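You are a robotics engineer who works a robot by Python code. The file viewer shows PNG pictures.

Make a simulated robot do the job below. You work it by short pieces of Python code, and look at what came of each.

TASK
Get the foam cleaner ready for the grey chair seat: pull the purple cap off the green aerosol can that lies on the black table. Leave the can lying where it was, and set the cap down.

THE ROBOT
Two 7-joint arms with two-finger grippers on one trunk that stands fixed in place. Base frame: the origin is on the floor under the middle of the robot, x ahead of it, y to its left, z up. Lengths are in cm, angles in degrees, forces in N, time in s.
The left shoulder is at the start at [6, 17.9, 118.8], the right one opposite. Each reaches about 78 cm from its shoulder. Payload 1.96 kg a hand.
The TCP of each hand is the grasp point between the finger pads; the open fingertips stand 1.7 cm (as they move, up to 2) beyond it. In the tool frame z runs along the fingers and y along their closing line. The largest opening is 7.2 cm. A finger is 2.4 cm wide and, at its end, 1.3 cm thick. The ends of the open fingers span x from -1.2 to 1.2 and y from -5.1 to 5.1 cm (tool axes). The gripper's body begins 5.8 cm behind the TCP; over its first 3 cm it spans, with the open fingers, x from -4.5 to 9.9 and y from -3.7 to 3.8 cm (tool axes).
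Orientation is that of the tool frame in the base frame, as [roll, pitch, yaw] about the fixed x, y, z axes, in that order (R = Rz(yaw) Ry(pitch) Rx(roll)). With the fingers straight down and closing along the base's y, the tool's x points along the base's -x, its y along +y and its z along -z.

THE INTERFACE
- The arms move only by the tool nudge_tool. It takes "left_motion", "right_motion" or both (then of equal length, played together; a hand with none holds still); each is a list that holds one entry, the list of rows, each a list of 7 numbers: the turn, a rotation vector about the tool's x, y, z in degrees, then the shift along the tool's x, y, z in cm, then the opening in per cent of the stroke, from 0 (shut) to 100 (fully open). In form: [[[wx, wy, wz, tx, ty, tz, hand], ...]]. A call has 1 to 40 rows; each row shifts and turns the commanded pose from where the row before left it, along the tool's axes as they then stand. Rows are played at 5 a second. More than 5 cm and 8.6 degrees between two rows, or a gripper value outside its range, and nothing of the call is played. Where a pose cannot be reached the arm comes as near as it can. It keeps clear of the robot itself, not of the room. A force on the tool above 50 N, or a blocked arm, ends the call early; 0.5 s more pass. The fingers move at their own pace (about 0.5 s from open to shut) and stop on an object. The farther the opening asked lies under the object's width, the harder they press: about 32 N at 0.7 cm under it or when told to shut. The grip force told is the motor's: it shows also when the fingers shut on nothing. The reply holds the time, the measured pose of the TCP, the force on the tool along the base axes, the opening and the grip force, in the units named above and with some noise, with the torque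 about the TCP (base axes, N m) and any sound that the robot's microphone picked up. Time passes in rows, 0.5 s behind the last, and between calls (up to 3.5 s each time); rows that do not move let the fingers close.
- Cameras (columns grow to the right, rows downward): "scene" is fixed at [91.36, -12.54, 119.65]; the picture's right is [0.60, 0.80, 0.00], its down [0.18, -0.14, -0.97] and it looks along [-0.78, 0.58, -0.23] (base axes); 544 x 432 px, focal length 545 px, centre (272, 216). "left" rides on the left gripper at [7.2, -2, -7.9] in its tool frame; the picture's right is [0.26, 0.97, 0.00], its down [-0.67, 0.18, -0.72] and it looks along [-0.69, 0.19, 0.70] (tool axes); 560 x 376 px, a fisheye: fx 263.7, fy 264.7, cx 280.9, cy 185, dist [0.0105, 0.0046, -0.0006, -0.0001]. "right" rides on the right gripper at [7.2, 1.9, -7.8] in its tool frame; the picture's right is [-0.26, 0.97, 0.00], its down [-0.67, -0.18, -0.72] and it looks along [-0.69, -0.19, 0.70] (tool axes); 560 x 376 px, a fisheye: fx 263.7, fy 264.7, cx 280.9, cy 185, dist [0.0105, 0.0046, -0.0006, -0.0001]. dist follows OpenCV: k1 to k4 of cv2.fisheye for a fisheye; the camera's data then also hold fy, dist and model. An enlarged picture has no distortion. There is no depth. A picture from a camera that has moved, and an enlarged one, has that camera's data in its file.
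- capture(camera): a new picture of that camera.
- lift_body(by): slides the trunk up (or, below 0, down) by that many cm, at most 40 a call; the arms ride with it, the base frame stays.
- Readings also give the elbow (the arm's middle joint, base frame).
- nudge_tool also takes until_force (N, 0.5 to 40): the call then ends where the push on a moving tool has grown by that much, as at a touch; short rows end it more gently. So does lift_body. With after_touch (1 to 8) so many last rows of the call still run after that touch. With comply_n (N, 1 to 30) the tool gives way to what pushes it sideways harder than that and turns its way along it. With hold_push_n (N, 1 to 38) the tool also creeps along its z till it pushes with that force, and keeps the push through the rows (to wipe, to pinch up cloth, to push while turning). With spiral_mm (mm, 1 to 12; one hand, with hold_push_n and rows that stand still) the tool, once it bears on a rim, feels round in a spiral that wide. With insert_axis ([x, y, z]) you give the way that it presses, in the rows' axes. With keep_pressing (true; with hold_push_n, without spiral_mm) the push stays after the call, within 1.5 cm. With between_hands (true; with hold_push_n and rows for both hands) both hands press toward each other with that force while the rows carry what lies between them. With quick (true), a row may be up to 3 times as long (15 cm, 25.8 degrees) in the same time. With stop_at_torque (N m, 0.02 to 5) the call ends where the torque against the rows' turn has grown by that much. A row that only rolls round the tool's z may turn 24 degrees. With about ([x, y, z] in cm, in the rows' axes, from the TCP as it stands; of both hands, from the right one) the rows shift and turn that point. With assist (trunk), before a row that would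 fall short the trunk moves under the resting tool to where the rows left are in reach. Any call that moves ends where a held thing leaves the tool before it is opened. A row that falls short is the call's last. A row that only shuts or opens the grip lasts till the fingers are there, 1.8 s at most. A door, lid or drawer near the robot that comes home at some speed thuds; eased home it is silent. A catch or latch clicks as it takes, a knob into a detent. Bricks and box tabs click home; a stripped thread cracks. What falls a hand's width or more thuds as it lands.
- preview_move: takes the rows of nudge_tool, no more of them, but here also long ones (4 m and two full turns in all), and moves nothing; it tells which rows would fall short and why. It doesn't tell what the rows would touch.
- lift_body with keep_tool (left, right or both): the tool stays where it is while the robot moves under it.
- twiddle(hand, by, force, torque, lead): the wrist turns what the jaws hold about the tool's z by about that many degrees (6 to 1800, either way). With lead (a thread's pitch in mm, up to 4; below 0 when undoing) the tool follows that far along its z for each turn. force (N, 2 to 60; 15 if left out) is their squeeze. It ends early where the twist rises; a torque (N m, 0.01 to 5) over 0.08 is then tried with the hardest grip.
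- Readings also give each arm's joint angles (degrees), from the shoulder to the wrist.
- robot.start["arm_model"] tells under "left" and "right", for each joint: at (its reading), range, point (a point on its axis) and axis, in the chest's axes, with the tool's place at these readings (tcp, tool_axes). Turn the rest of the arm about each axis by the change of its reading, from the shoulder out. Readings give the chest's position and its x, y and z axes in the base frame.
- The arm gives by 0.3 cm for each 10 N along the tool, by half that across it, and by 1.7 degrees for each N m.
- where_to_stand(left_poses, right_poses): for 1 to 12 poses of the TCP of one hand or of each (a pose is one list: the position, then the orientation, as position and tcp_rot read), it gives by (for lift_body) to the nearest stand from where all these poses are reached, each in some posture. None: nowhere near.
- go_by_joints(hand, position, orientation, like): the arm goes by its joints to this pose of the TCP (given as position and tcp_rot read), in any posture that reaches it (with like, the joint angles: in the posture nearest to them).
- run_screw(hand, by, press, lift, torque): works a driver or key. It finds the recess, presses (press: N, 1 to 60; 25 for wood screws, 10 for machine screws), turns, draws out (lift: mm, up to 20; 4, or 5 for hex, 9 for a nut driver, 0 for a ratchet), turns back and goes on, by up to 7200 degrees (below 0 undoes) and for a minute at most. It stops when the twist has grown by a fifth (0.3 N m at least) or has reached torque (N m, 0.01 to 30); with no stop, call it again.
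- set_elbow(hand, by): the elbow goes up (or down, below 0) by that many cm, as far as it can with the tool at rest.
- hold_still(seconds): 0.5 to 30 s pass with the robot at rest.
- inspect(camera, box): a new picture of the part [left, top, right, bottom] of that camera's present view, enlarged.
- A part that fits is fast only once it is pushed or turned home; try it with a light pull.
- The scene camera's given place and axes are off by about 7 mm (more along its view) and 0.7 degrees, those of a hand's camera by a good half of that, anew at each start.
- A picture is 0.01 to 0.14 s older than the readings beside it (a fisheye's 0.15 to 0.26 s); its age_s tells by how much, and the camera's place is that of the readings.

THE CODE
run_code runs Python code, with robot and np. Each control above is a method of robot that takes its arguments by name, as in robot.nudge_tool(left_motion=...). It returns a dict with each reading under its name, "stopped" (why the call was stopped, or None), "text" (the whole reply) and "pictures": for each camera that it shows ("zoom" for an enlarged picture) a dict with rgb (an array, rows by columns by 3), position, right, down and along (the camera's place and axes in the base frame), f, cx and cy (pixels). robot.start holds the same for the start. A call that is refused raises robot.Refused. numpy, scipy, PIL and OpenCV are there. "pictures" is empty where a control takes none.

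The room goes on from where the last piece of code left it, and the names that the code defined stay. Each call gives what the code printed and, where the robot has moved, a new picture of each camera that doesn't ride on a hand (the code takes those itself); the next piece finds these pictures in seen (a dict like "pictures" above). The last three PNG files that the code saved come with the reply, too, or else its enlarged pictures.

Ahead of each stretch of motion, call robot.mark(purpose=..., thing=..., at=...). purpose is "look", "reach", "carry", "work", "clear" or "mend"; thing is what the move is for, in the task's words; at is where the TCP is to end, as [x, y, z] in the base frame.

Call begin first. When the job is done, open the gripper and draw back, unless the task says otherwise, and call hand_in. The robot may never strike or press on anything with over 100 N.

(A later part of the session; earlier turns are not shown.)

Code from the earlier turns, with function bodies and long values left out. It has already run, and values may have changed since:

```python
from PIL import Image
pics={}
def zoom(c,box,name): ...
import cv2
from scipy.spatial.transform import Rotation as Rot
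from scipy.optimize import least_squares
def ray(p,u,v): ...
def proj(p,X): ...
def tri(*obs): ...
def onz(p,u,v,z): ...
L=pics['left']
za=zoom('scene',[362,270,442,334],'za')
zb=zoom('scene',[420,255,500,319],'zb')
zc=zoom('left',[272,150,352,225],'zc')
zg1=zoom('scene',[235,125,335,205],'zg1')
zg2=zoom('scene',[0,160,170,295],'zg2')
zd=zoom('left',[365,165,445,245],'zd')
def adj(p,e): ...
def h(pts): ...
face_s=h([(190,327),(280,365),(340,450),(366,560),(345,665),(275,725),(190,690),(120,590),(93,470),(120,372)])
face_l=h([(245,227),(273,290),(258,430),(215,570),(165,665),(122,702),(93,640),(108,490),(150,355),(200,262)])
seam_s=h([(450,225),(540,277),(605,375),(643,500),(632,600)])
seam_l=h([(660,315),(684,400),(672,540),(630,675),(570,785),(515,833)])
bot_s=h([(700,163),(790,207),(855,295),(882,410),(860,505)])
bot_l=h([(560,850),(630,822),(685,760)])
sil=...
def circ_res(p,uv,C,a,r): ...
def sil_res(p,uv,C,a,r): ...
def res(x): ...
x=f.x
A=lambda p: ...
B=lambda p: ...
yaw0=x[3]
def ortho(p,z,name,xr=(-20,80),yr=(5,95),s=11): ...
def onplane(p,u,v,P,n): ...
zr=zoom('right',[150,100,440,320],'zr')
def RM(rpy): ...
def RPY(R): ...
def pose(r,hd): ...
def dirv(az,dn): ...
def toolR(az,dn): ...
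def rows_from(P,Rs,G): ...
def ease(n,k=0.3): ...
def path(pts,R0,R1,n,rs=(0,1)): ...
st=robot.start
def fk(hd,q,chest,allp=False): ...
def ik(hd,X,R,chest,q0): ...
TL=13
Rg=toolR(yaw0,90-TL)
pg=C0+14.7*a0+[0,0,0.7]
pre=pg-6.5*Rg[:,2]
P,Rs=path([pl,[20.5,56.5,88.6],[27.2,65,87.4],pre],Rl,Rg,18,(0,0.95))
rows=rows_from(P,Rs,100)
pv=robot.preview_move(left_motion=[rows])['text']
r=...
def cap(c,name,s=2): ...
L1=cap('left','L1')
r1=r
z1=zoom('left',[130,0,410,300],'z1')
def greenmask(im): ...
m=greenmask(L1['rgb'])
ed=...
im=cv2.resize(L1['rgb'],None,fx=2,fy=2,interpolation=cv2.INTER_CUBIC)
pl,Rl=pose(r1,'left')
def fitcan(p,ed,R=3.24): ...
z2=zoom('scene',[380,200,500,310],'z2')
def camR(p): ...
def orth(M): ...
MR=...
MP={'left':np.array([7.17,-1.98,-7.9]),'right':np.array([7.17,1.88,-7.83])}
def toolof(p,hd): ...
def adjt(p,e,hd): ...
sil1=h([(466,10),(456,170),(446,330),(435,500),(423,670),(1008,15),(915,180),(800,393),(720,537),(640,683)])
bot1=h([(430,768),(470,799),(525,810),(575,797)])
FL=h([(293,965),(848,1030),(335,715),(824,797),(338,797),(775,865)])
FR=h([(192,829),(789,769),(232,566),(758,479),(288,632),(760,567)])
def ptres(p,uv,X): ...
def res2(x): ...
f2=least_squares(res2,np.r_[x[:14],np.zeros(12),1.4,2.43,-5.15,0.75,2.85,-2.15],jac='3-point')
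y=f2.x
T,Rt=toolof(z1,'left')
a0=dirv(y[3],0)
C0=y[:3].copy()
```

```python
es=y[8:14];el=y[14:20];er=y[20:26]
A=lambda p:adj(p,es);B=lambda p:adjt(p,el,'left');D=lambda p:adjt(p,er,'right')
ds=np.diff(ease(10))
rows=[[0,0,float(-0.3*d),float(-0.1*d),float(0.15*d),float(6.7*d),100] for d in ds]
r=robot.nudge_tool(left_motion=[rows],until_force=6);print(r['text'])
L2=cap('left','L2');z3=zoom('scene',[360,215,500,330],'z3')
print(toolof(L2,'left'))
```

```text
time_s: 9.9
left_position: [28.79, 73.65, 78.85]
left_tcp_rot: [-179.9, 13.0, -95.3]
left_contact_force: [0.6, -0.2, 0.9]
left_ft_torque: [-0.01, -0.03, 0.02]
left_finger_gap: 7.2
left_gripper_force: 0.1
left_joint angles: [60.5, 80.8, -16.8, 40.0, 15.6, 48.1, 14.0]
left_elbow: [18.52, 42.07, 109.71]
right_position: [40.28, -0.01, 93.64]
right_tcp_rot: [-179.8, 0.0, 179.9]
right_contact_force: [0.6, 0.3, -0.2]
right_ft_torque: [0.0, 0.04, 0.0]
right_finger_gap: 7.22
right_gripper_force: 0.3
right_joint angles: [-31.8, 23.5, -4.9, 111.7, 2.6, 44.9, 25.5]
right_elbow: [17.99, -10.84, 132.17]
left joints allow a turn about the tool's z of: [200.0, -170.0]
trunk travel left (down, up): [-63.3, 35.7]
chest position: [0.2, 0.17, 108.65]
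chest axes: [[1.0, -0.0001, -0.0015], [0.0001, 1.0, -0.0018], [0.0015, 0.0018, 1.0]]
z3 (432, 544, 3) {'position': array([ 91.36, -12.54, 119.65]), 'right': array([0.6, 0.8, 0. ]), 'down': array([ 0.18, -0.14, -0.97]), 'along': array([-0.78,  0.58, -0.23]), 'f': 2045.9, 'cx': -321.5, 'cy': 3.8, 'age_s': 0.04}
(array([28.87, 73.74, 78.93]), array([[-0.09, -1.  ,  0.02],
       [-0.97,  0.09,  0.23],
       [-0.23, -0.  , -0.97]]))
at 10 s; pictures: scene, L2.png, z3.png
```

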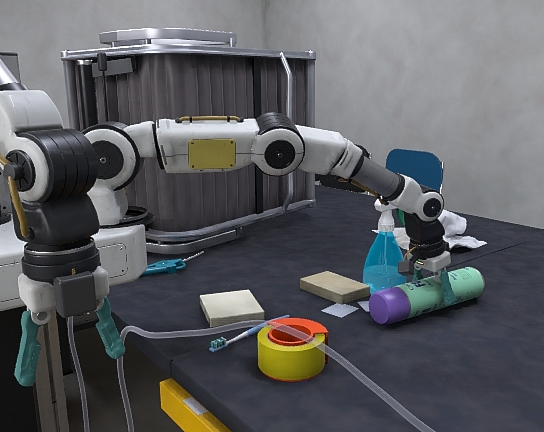

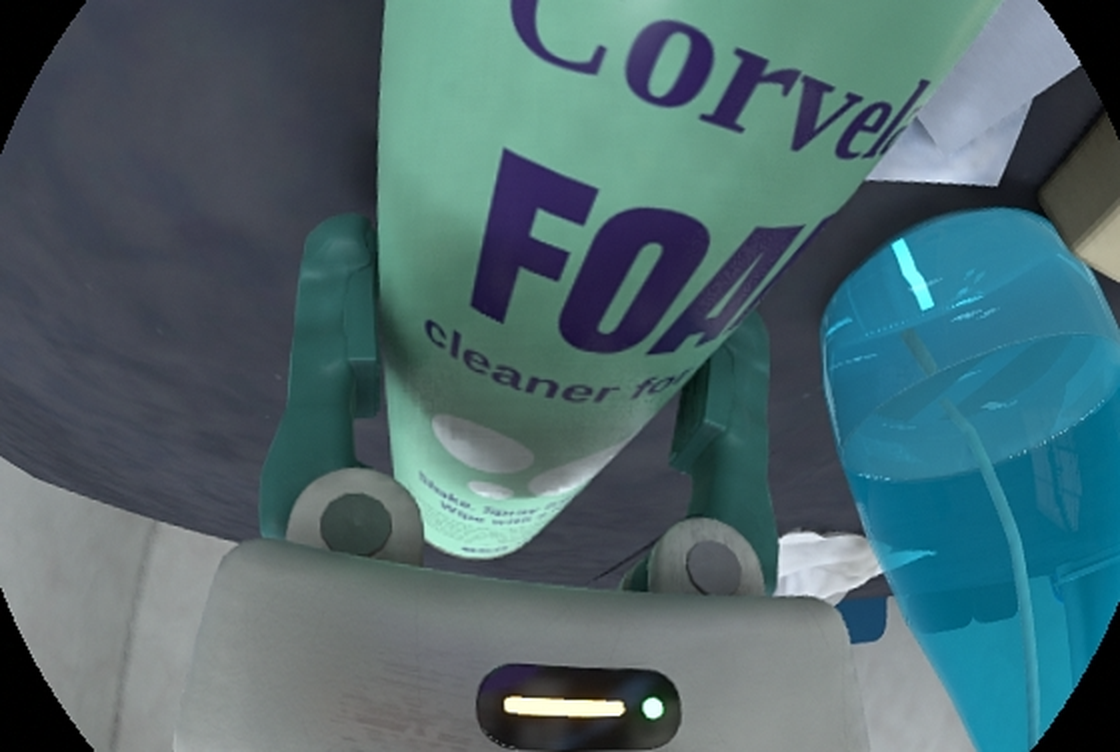

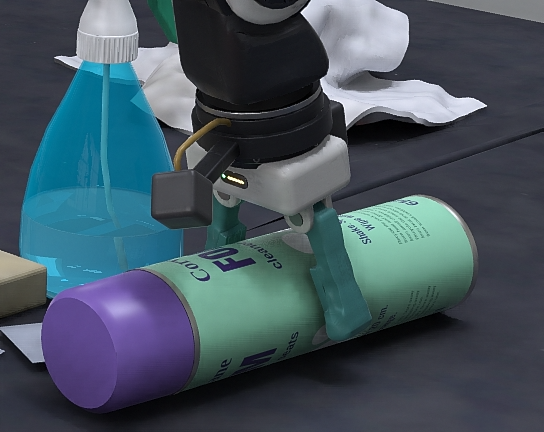

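```python
r=robot.nudge_tool(left_motion=[[[0,0,0,0,0,0,0]]*2]);print(r['text']);rg=r
L3=cap('left','L3');Tg,Rgm=toolof(L3,'left');print(Tg,RPY(Rgm))
capT=Rgm.T@(C0-Tg);aT=Rgm.T@a0;print(capT,aT)
ch=np.array(r['chest position']);ql=np.array(r['left_joint angles']);qr=np.array(r['right_joint angles'])
for az in (60,70):
  for th in (0,8,15):
    for Cm in ([38,33,92],[40,30,94]):
        Rlm=toolR(az,90-TL+th);plm=np.array(Cm)-Rlm@capT;Rrm=toolR(az,th-12)
        q,e=ik('left',plm,Rlm,ch,ql);q2,e2=ik('right',np.array(Cm,float),Rrm,ch,np.array([-55,25,0,110,0,-50,0.]));q3,e3=ik('right',np.array(Cm)-8*dirv(az,th),Rrm,ch,q2)
        print(az,th,Cm,plm,q.round(0),round(e,2),q2.round(0),round(e2,2),q3.round(0))
```

```text
time_s: 11.0
left_position: [28.68, 73.76, 78.99]
left_tcp_rot: [-180.0, 12.9, -95.3]
left_contact_force: [0.5, -2.2, 0.9]
left_mean force: [0.57, -1.2, 1.86]
left_ft_torque: [0.05, 0.03, -0.03]
left_finger_gap: 6.8
left_gripper_force: 31.6
left_joint angles: [60.5, 81.0, -16.8, 39.5, 15.5, 48.6, 14.1]
left_elbow: [18.52, 42.07, 109.71]
right_position: [40.26, -0.01, 93.65]
right_tcp_rot: [-179.8, 0.0, 179.9]
right_contact_force: [-1.0, 0.0, -0.7]
right_mean force: [0.03, -0.15, -0.08]
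right_ft_torque: [0.03, 0.02, 0.01]
right_finger_gap: 7.22
right_gripper_force: 0.1
right_joint angles: [-31.8, 23.5, -4.9, 111.6, 2.6, 45.0, 25.5]
right_elbow: [17.99, -10.84, 132.17]
left joints allow a turn about the tool's z of: [200.0, -170.0]
trunk travel left (down, up): [-63.3, 35.7]
chest position: [0.12, 0.16, 108.75]
chest axes: [[1.0, 0.0001, -0.0012], [-0.0001, 1.0, -0.0016], [0.0012, 0.0016, 1.0]]
[28.77 73.71 79.04] [179.9502008800736, 13.046724854356018, -95.26487432103686]
[14.01  0.07 -2.53] [-0.97 -0.    0.23]
60 0 [38, 33, 92] [45.17 45.28 92.69] [31. 35. -3. 97. -7. 37. 33.] 0.0 [-57.  68.   0.  89.  -3. -79.   1.] 0.0 [-56.  62.  -0. 109.  -4. -93.   1.]
60 0 [40, 30, 94] [47.17 42.28 94.69] [26. 33. -2. 96. -8. 41. 38.] 0.0 [-52.  63.  -0.  95.  -8. -81.   3.] 0.0 [-51.  57.  -0. 115.  -9. -94.   2.]
60 8 [38, 33, 92] [45.15 45.24 90.7 ] [33. 41. -2. 90. -1. 45. 27.] 0.0 [-57.  63.   0.  93.  -3. -70.   1.] 0.0 [-56.  54.  -0. 115.  -4. -83.   1.]
60 8 [40, 30, 94] [47.15 42.24 92.7 ] [28. 39. -2. 89. -2. 48. 31.] 0.0 [-52.  58.  -0.  99.  -8. -71.   3.] 0.0 [-50.  49.  -0. 120. -10. -83.   2.]
60 15 [38, 33, 92] [45.02 45.01 88.99] [34. 46. -2. 84.  3. 52. 23.] 0.0 [-57.  59.   0.  96.  -4. -62.   1.] 0.0 [-56.  48.  -0. 118.  -4. -72.   1.]
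60 15 [40, 30, 94] [47.02 42.01 90.99] [30. 44. -1. 84.  2. 55. 28.] 0.0 [-52.  54.  -0. 102.  -9. -63.   4.] 0.0 [-50.  43.  -0. 122. -10. -72.   3.]
70 0 [38, 33, 92] [42.93 46.33 92.69] [32. 33. -3. 99. -9. 37. 42.] 0.0 [-53.  69.  -0.  87. -17. -79.   7.] 0.0 [-49.  62.  -1. 107. -21. -92.   4.]
70 0 [40, 30, 94] [44.93 43.33 94.69] [ 28.  31.  -3.  99. -10.  41.  47.] 0.0 [-48.  64.  -1.  93. -22. -81.   9.] 0.0 [-43.  58.  -1. 111. -26. -93.   5.]
70 8 [38, 33, 92] [42.92 46.29 90.7 ] [35. 39. -3. 93. -2. 44. 35.] 0.0 [-53.  64.  -0.  92. -19. -71.   8.] 0.0 [-49.  55.  -0. 112. -22. -82.   5.]
70 8 [40, 30, 94] [44.92 43.29 92.7 ] [30. 36. -2. 93. -2. 47. 40.] 0.0 [-48.  59.  -0.  97. -23. -72.  10.] 0.0 [-43.  50.  -1. 116. -27. -82.   7.]
70 15 [38, 33, 92] [42.83 46.05 88.99] [36. 44. -2. 88.  3. 50. 30.] 0.0 [-53.  59.  -0.  94. -20. -62.   9.] 0.0 [-49.  48.  -0. 115. -22. -72.   6.]
70 15 [40, 30, 94] [44.83 43.05 90.99] [32. 41. -2. 88.  3. 52. 35.] 0.0 [-48.  55.  -0.  99. -25. -63.  11.] 0.0 [-43.  44.  -0. 119. -29. -72.   9.]
at 11 s; pictures: scene, L3.png
```

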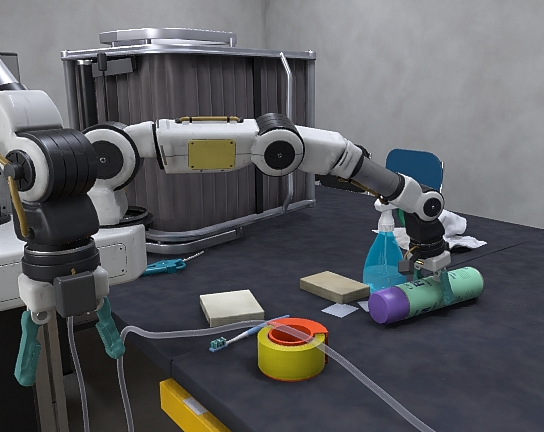

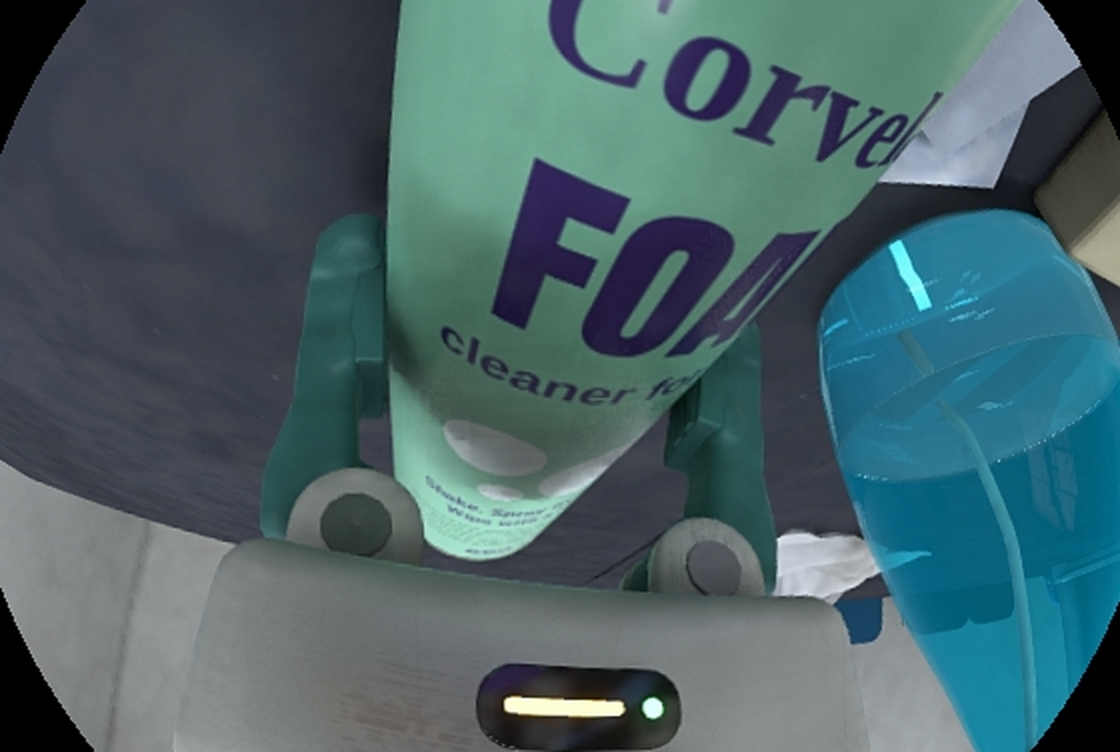

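```python
AZ,TH,PH=62,10,12;Cm=np.array([39,35,94.])
Rlm=toolR(AZ,90-TL+TH);plm=Cm-Rlm@capT
robot.mark(purpose='carry',thing='green aerosol can',at=[float(v) for v in plm])
P,Rs=path([Tg,Tg+[0.2,-0.8,4]],Rgm,Rgm,5)
r=robot.nudge_tool(left_motion=[rows_from(P,Rs,0)]);print(r['text'])
L4=cap('left','L4');z3=zoom('scene',[360,205,500,320],'z3')
```

```text
time_s: 12.4
left_position: [29.07, 72.88, 83.03]
left_tcp_rot: [-180.0, 12.8, -95.3]
left_contact_force: [0.5, -0.6, -5.8]
left_ft_torque: [-0.04, 0.0, 0.02]
left_finger_gap: 6.8
left_gripper_force: 31.3
left_joint angles: [58.5, 71.8, -17.0, 49.6, 15.2, 47.9, 13.3]
left_elbow: [18.82, 41.07, 114.27]
right_position: [40.29, 0.04, 93.65]
right_tcp_rot: [-179.8, 0.0, 179.9]
right_contact_force: [-0.6, 0.6, -0.3]
right_ft_torque: [0.0, 0.02, 0.0]
right_finger_gap: 7.22
right_gripper_force: 0.0
right_joint angles: [-31.8, 23.4, -4.9, 111.8, 2.7, 44.9, 25.4]
right_elbow: [17.99, -10.84, 132.17]
left joints allow a turn about the tool's z of: [200.0, -170.0]
trunk travel left (down, up): [-63.3, 35.7]
chest position: [0.22, 0.24, 108.64]
chest axes: [[1.0, 0.0, -0.0017], [0.0, 1.0, -0.0027], [0.0017, 0.0027, 1.0]]
z3 (432, 544, 3) {'position': array([ 91.36, -12.54, 119.65]), 'right': array([0.6, 0.8, 0. ]), 'down': array([ 0.18, -0.14, -0.97]), 'along': array([-0.78,  0.58, -0.23]), 'f': 2045.9, 'cx': -321.5, 'cy': 41.3, 'age_s': 0.039}
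at 12 s; pictures: scene, L4.png, z3.png
```

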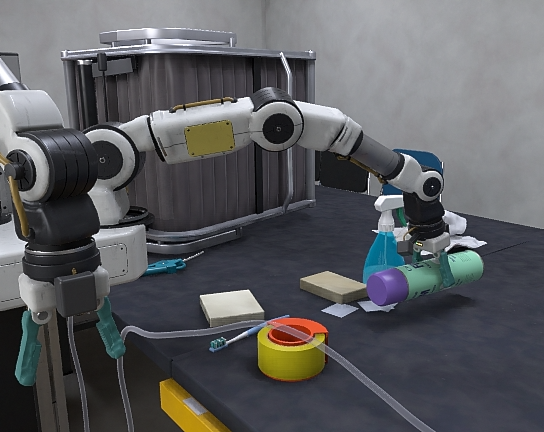

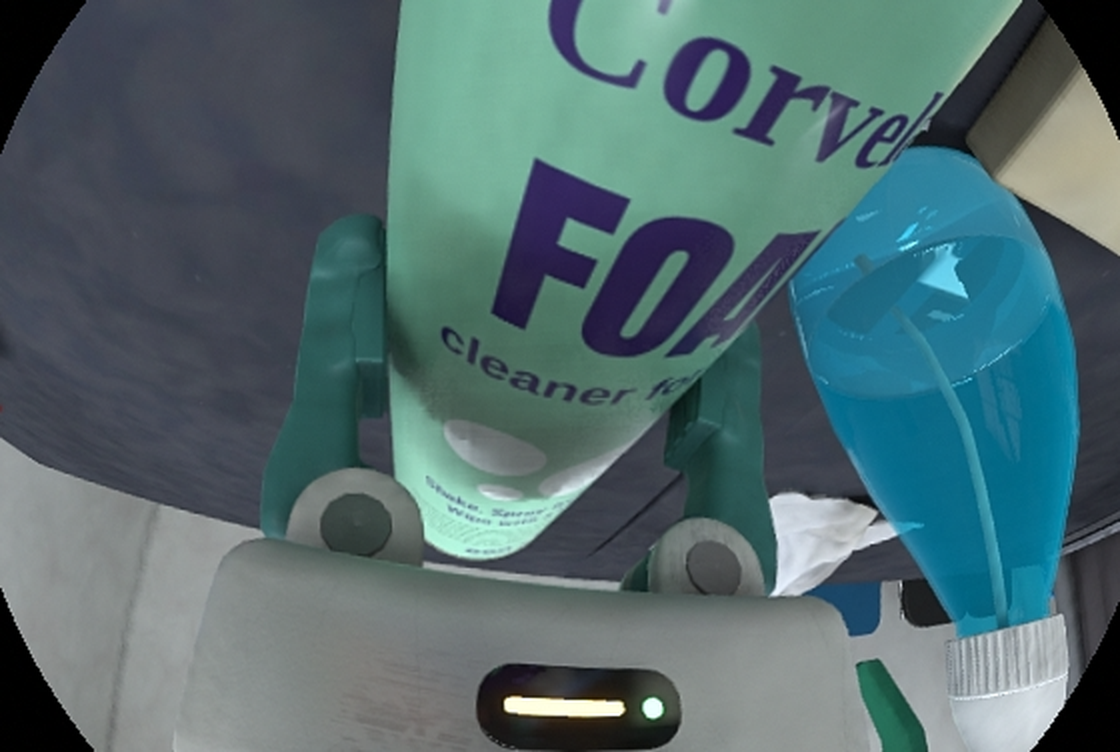

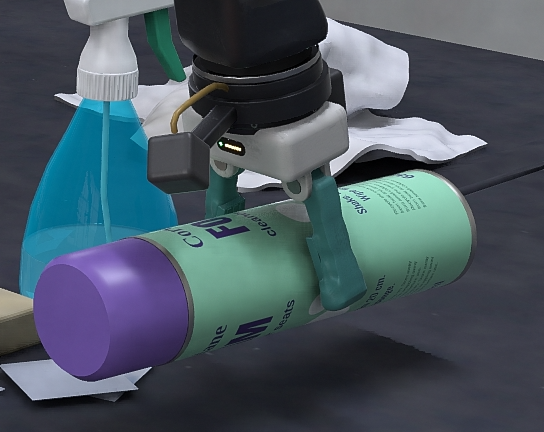

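```python
def now(hd): return toolof(robot.capture(camera=hd)['pictures'][hd],hd)
pl,Rl=now('left');pr,Rr=now('right');print(pl,pr,pose(r,'right')[0])
N=20
PL,RL=path([pl,[33,65,88.5],[40,54,92],plm],Rl,Rlm,N,(0.1,1))
Rrm=toolR(AZ,TH-PH);prm=Cm-6*Rrm[:,2]
ch=np.array(r['chest position']);qr=np.array(r['right_joint angles'])
q2,e2=ik('right',prm,Rrm,ch,np.array([-55,50,0,110,0,-70,0.]));print(q2,e2)
s=ease(N);F=[fk('right',qr+(q2-qr)*u,ch) for u in s]
PJ=np.array([f_[0] for f_ in F]);print(PJ[::2])
# keep the tool in the arm's plane: polar interpolation about the shoulder
sh=np.array([6.1,-17.9])
def polar(p0,p1,az0,az1,dn0,dn1,roll0,n):
    s=ease(n);d0=p0[:2]-sh;d1=p1[:2]-sh;r0,r1_=np.linalg.norm(d0),np.linalg.norm(d1);t0,t1=np.arctan2(d0[1],d0[0]),np.arctan2(d1[1],d1[0])
    P=np.c_[sh[0]+(r0+(r1_-r0)*s)*np.cos(t0+(t1-t0)*s),sh[1]+(r0+(r1_-r0)*s)*np.sin(t0+(t1-t0)*s),p0[2]+(p1[2]-p0[2])*s]
    Rs=[toolR(az0+(az1-az0)*u,dn0+(dn1-dn0)*u)@Rot.from_euler('z',roll0*(1-u),degrees=True).as_matrix() for u in s]
    return P,np.array(Rs)
PR,RR=polar(pr,prm,24,AZ,90,TH-PH,24,N);print(Rot.from_matrix(RR[0].T@Rr).as_rotvec(degrees=True));RR[0]=Rr
q=qr.copy()
for p_,R_ in list(zip(PR,RR))[::2]:
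    q,e=ik('right',p_,R_,ch,q);print(p_,q.round(0),round(e,2),'cam',p_+R_@[9.9,1.9,-7])
rl=rows_from(PL,RL,0);rr=rows_from(PR,RR,100)
print(np.linalg.norm(np.array(rr)[:,:3],axis=1).max(),np.linalg.norm(np.array(rl)[:,3:6],axis=1).max())
print(robot.preview_move(left_motion=[rl],right_motion=[rr])['text'])
```

```text
[28.83 72.93 82.95] [40.24  0.19 93.65] [40.29  0.04 93.65]
[-55.55  54.45  -0.03 106.48  -6.77 -72.96   2.23] 5.144717771668734e-05
[[40.23 -0.06 93.57]
 [40.77  0.65 93.14]
 [42.27  2.86 92.02]
 [44.25  6.85 90.65]
 [45.6  11.93 89.82]
 [45.68 17.04 89.77]
 [44.41 21.8  90.4 ]
 [41.88 25.82 91.53]
 [38.95 28.35 92.74]
 [36.9  29.43 93.52]
 [36.18 29.71 93.79]]
[0.11 0.11 0.  ]
[40.24  0.19 93.65] [-29.  24.  -1. 111.   0.  45.  28.] 0.0 cam [ 30.35   2.1  100.67]
[40.38  0.81 93.65] [-29.  23.  -0. 112.  -0.  43.  27.] 0.0 cam [ 30.2    2.34 100.33]
[40.75  2.71 93.66] [-31.  22.   0. 114.  -1.  35.  26.] 0.0 cam [29.85  3.14 99.29]
[41.14  6.   93.68] [-34.  21.   0. 118.  -3.  21.  24.] 0.0 cam [29.51  4.6  97.32]
[41.25 10.11 93.7 ] [-39.  22.  -1. 122.  -6.   4.  23.] 0.0 cam [29.5   6.71 94.68]
[40.93 14.36 93.72] [-44.  25.  -1. 124.  -2. -14.  14.] 0.0 cam [29.85  9.39 91.9 ]
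[40.16 18.71 93.74] [-46.  31.  -0. 123.  -3. -33.  10.] 0.0 cam [30.42 12.79 89.17]
[38.92 23.11 93.76] [-50.  39.   0. 119.  -5. -51.   7.] 0.0 cam [31.01 16.98 86.66]
[37.54 26.78 93.78] [-53.  48.   0. 113.  -6. -64.   4.] 0.0 cam [31.33 21.08 84.85]
[36.54 28.98 93.79] [-55.  53.   0. 108.  -7. -71.   3.] 0.0 cam [31.39 23.79 83.93]
[36.18 29.71 93.79] [-55.  54.   0. 106.  -7. -73.   2.] 0.0 cam [31.39 24.73 83.65]
7.877146655317871 2.346158686488332
every row is in reach
at 12 s; pictures: scene
```

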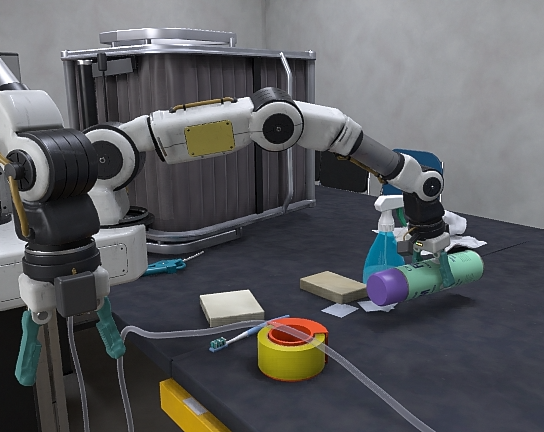

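```python
r=robot.nudge_tool(left_motion=[rl],right_motion=[rr]);print(r['text']);r5=r
L5=cap('left','L5');R5=cap('right','R5');z5=zoom('scene',[180,150,480,390],'z5')
Image.fromarray(z5['rgb']).resize((1088,864),Image.LANCZOS).save('z5.png')
```

```text
time_s: 17.5
left_position: [45.7, 47.42, 92.23]
left_tcp_rot: [-180.0, 3.1, -117.9]
left_contact_force: [0.5, -0.1, -5.5]
left_ft_torque: [-0.02, 0.01, 0.0]
left_finger_gap: 6.8
left_gripper_force: 31.7
left_joint angles: [27.4, 42.7, -12.3, 83.2, 8.8, 52.1, 20.4]
left_elbow: [24.07, 28.0, 126.33]
right_position: [36.13, 29.4, 93.8]
right_tcp_rot: [2.9, 88.1, 64.7]
right_contact_force: [-0.4, -0.1, 0.8]
right_ft_torque: [0.0, -0.04, 0.01]
right_finger_gap: 7.22
right_gripper_force: 0.1
right_joint angles: [-56.0, 53.8, -0.6, 107.6, -6.4, -73.7, 2.6]
right_elbow: [19.33, 1.77, 121.97]
left joints allow a turn about the tool's z of: [210.0, -160.0]
right joints allow a turn about the tool's z of: [250.0, -120.0]
trunk travel left (down, up): [-63.3, 35.7]
chest position: [0.27, 0.21, 108.64]
chest axes: [[1.0, 0.0, -0.0021], [0.0, 1.0, -0.0024], [0.0021, 0.0024, 1.0]]
z5 (432, 544, 3) {'position': array([ 91.36, -12.54, 119.65]), 'right': array([0.6, 0.8, 0. ]), 'down': array([ 0.18, -0.14, -0.97]), 'along': array([-0.78,  0.58, -0.23]), 'f': 980.3, 'cx': 167.6, 'cy': 118.8, 'age_s': 0.026}
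at 17 s; pictures: scene, L5.png, R5.png, z5.png
```

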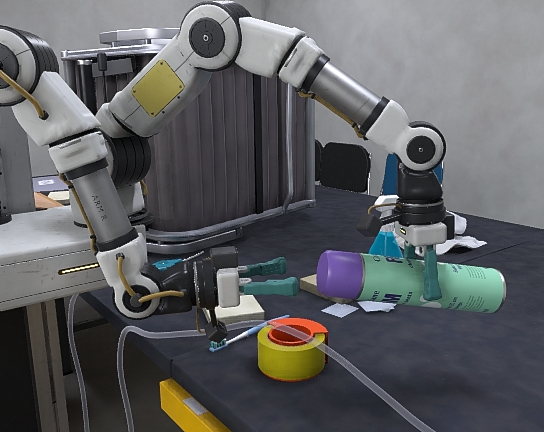

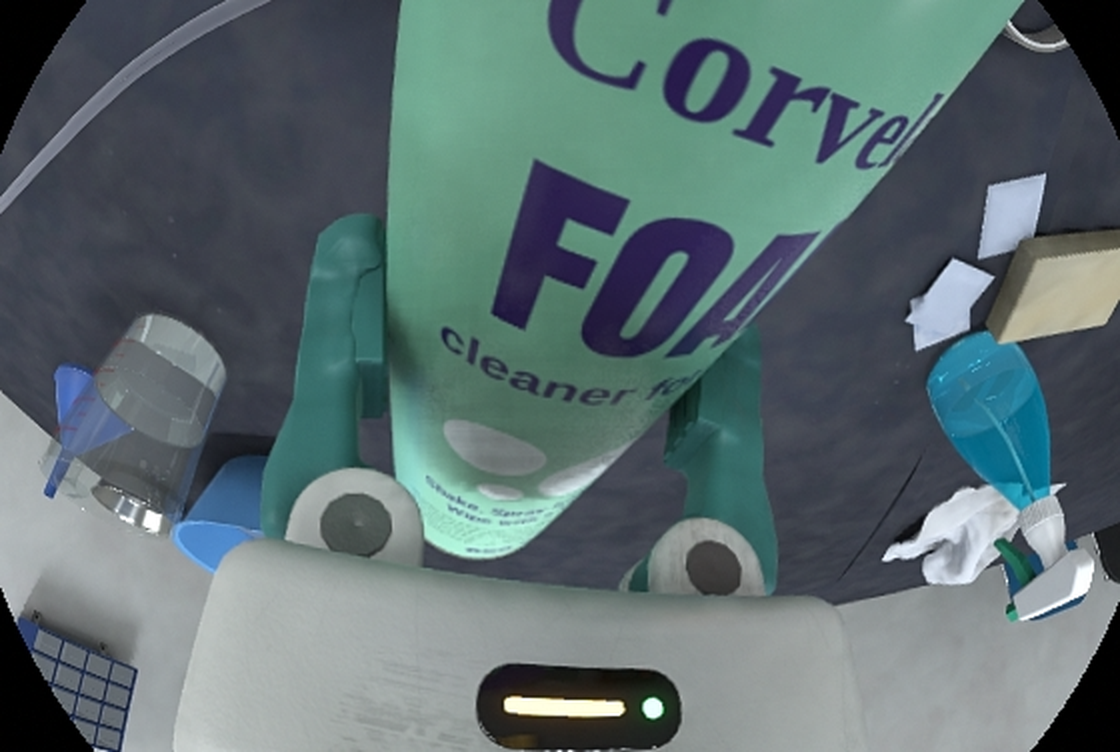

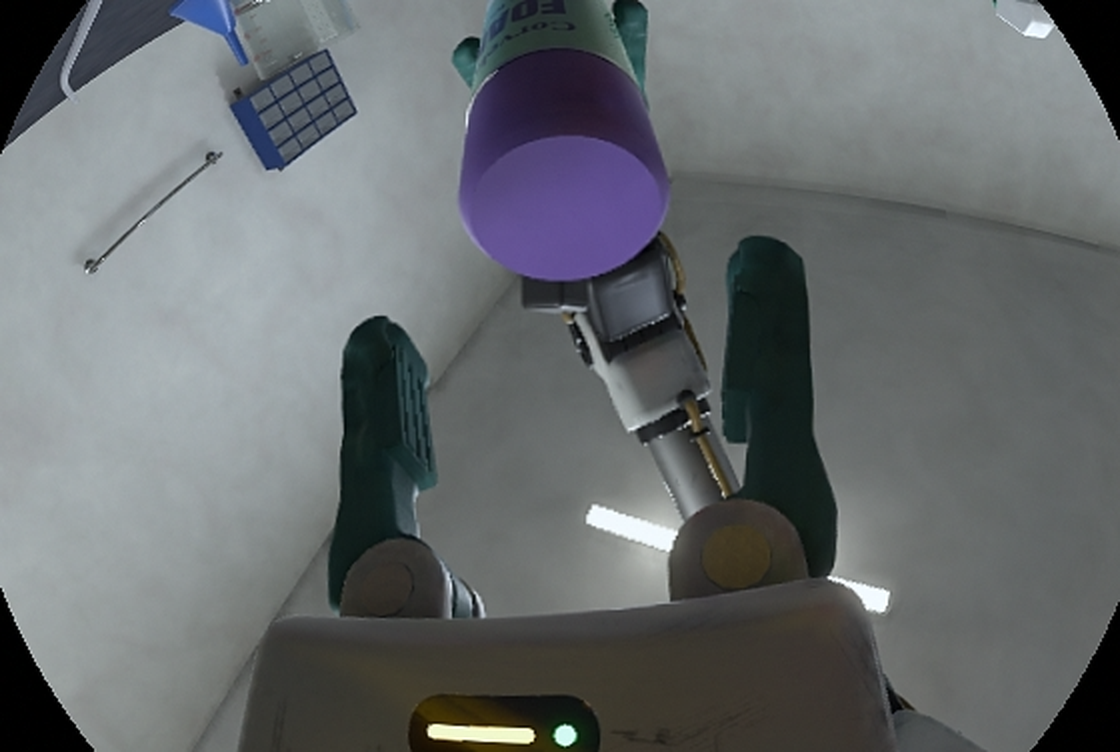

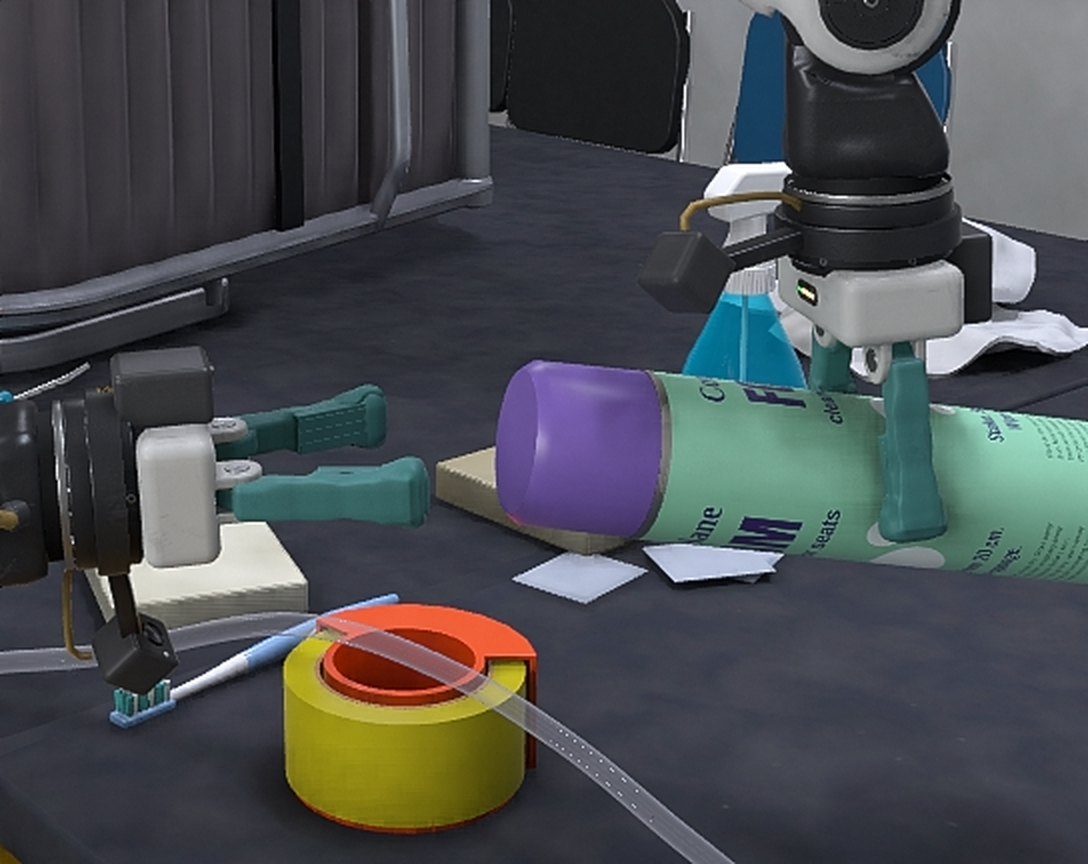

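```python
z6=zoom('right',[205,0,360,155],'z6');Image.fromarray(z6['rgb']).resize((1120,1120),Image.LANCZOS).save('z6.png')
z7=zoom('scene',[240,215,380,325],'z7');Image.fromarray(z7['rgb']).resize((1088,864),Image.LANCZOS).save('z7.png')
Tl,Rl=toolof(L5,'left');Tr,Rr=toolof(R5,'right')
Cp=Tl+Rl@capT;ap=Rl@aT;print(Tl,Tr,Cp,ap,'in right tool',Rr.T@(Cp-Tr),Rr.T@ap)
```

```text
z6 (560, 560, 3) {'position': array([30.75, 23.57, 86.53]), 'right': array([-0.86,  0.45,  0.26]), 'down': array([-0.19, -0.74,  0.65]), 'along': array([0.48, 0.51, 0.71]), 'f': 746.1, 'cx': 273.9, 'cy': 644.9, 'age_s': 0.201}
z7 (432, 544, 3) {'position': array([ 91.36, -12.54, 119.65]), 'right': array([0.6, 0.8, 0. ]), 'down': array([ 0.18, -0.14, -0.97]), 'along': array([-0.78,  0.58, -0.23]), 'f': 2116.2, 'cx': 124.3, 'cy': 6.2, 'age_s': 0.026}
[45.76 47.44 92.17] [35.99 29.38 93.95] [39.07 35.   93.92] [ 0.46  0.87 -0.17] in right tool [ 0.24 -0.07  6.4 ] [ 0.2  -0.    0.98]
at 17 s; pictures: z6.png, z7.png
```

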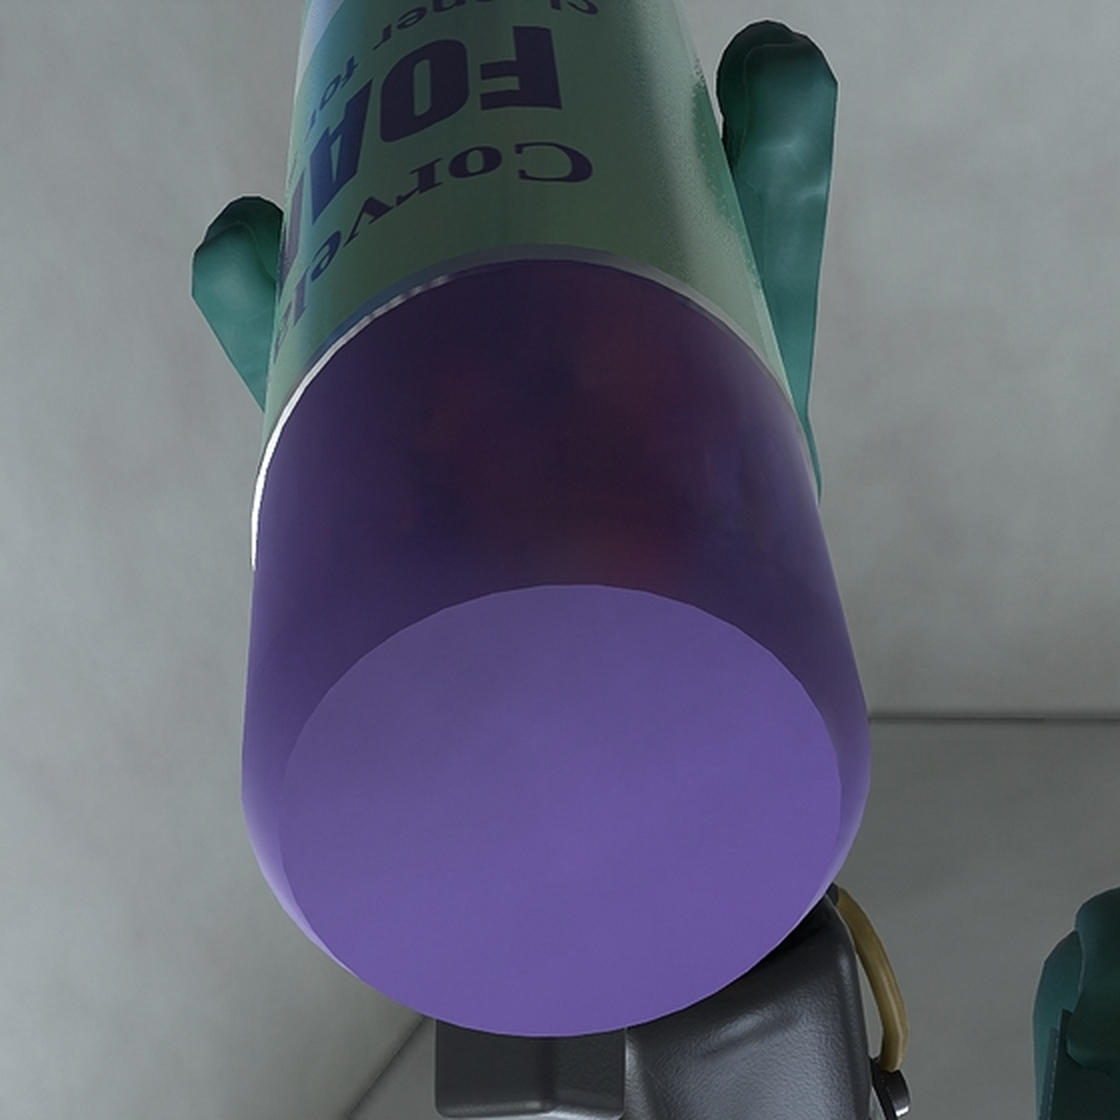

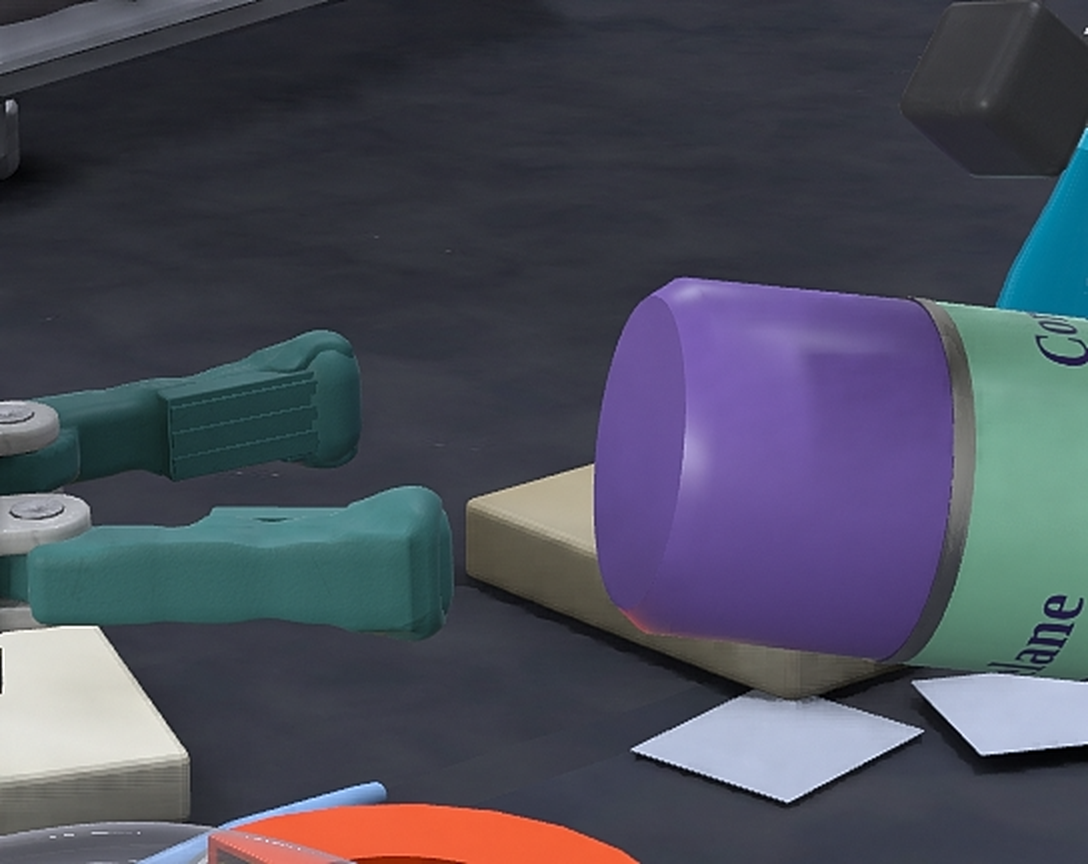

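```python
face6=h([(570,585),(700,608),(790,675),(840,800),(800,922),(690,1008),(560,1037),(430,1017),(320,935),(280,810),(330,690),(440,612)])
seam6=h([(265,500),(320,375),(420,293),(550,260),(680,296),(770,378)])
sil6=h([(302,20),(287,180),(270,370),(248,680),(684,15),(725,160),(848,620)])
face7=h([(652,296),(680,340),(686,420),(673,530),(650,595),(627,612),(598,550),(597,440),(620,335)])
seam7=h([(935,320),(952,400),(948,510),(925,610)])
sil7=h([(720,281),(880,295),(1060,315),(700,639),(860,658),(1060,678)])
def f(v,use7=1):
    C=v[:3];a=dirv(v[3],v[4]);R,rt,Lc=3.26,2.77,4.68
    o=circ_res(D(z6),face6,C,a,rt)+circ_res(D(z6),seam6,C+a*Lc,a,R)+sil_res(D(z6),sil6,C,a,R)
    if use7:o+=circ_res(A(z7),face7,C,a,rt)+circ_res(A(z7),seam7,C+a*Lc,a,R)+sil_res(A(z7),sil7,C,a,R)
    return np.array(o)
for u in (0,1):
    s=least_squares(f,np.r_[Cp,62,10],args=(u,),diff_step=1e-3);print(s.x,np.sqrt(np.mean(s.fun**2)),Rr.T@(s.x[:3]-Tr),Rr.T@dirv(*s.x[3:]))
print(proj(A(z7),[Tr+Rr@np.array(q) for q in[(-0.85,-2.51,-5.11),(-0.85,2.51,-5.11),(-0.75,2.9,-2.17),(0.75,2.9,-2.17),(0,3.65,0.65)]])*2)
```

```text
[38.69 34.58 94.18 61.59  9.75] 0.027187181472400044 [-0.04  0.07  5.86] [ 0.2  -0.01  0.98]
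[38.8  34.7  94.2  61.72  9.79] 0.04995092925291888 [-0.06  0.03  6.03] [ 0.2  -0.    0.98]
[[ 26.75 516.36]
 [ -3.03 419.22]
 [156.94 402.83]
 [160.69 481.05]
 [305.05 414.68]]
at 17 s; pictures: none, as the robot has not moved
```

```python
tgt=Tr+Rr@np.array([0.05,0.05,6.6])
robot.mark(purpose='reach',thing='purple cap',at=[float(v) for v in tgt])
ds=np.diff(ease(9))
r=robot.nudge_tool(right_motion=[[[0,0,0,float(0.05*d),float(0.05*d),float(6.6*d),100] for d in ds]],until_force=4);print(r['text'])
if r['stopped'] is None:
    r=robot.nudge_tool(right_motion=[[[0,0,0,0,0,0,0]]*2]);print(r['text'])
R6=cap('right','R6');L6=cap('left','L6');z8=zoom('scene',[260,200,460,350],'z8');Image.fromarray(z8['rgb']).resize((1088,864),Image.LANCZOS).save('z8.png')
print(tgt,toolof(R6,'right')[0])
```

```text
time_s: 20.8
left_position: [45.7, 47.42, 92.23]
left_tcp_rot: [-180.0, 3.1, -117.9]
left_contact_force: [-0.2, -1.2, -5.7]
left_ft_torque: [0.0, 0.01, 0.03]
left_finger_gap: 6.8
left_gripper_force: 31.7
left_joint angles: [27.4, 42.7, -12.3, 83.2, 8.8, 52.1, 20.4]
left_elbow: [24.07, 28.0, 126.33]
right_position: [39.25, 35.37, 93.97]
right_tcp_rot: [2.9, 88.1, 64.8]
right_contact_force: [0.1, 0.2, 0.0]
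right_ft_torque: [0.04, 0.0, -0.02]
right_finger_gap: 7.22
right_gripper_force: 0.0
right_joint angles: [-56.4, 60.5, 0.2, 89.9, -6.1, -62.7, 2.9]
right_elbow: [20.07, 3.09, 119.04]
right joints allow a turn about the tool's z of: [250.0, -100.0]
trunk travel left (down, up): [-63.3, 35.7]
chest position: [0.15, 0.19, 108.78]
chest axes: [[1.0, 0.0, -0.0022], [0.0, 1.0, -0.0026], [0.0022, 0.0026, 1.0]]
time_s: 22.3
left_position: [45.69, 47.44, 92.2]
left_tcp_rot: [180.0, 3.1, -118.2]
left_contact_force: [-0.3, 0.9, -6.4]
left_mean force: [-0.05, 0.61, -6.1]
left_ft_torque: [0.07, -0.02, -0.11]
left_finger_gap: 6.8
left_gripper_force: 31.7
left_joint angles: [27.4, 42.7, -12.3, 83.3, 8.8, 51.9, 20.3]
left_elbow: [24.44, 28.31, 126.16]
right_position: [39.21, 35.35, 93.97]
right_tcp_rot: [1.5, 87.7, 63.4]
right_contact_force: [0.5, -0.8, 1.0]
right_mean force: [-0.29, -0.44, 0.66]
right_ft_torque: [0.05, -0.06, -0.08]
right_finger_gap: 6.74
right_gripper_force: 31.0
right_joint angles: [-56.4, 60.7, 0.2, 89.9, -6.0, -63.2, 2.7]
right_elbow: [20.2, 3.3, 118.92]
right joints allow a turn about the tool's z of: [250.0, -100.0]
trunk travel left (down, up): [-63.3, 35.7]
chest position: [0.15, 0.19, 108.78]
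chest axes: [[1.0, 0.0, -0.0022], [0.0, 1.0, -0.0026], [0.0022, 0.0026, 1.0]]
z8 (432, 544, 3) {'position': array([ 91.36, -12.54, 119.65]), 'right': array([0.6, 0.8, 0. ]), 'down': array([ 0.18, -0.14, -0.97]), 'along': array([-0.78,  0.58, -0.23]), 'f': 1481.4, 'cx': 32.6, 'cy': 55.5, 'age_s': 0.025}
[39.05 35.22 94.11] [39.06 35.33 94.09]
at 22 s; pictures: scene, R6.png, L6.png, z8.png
```

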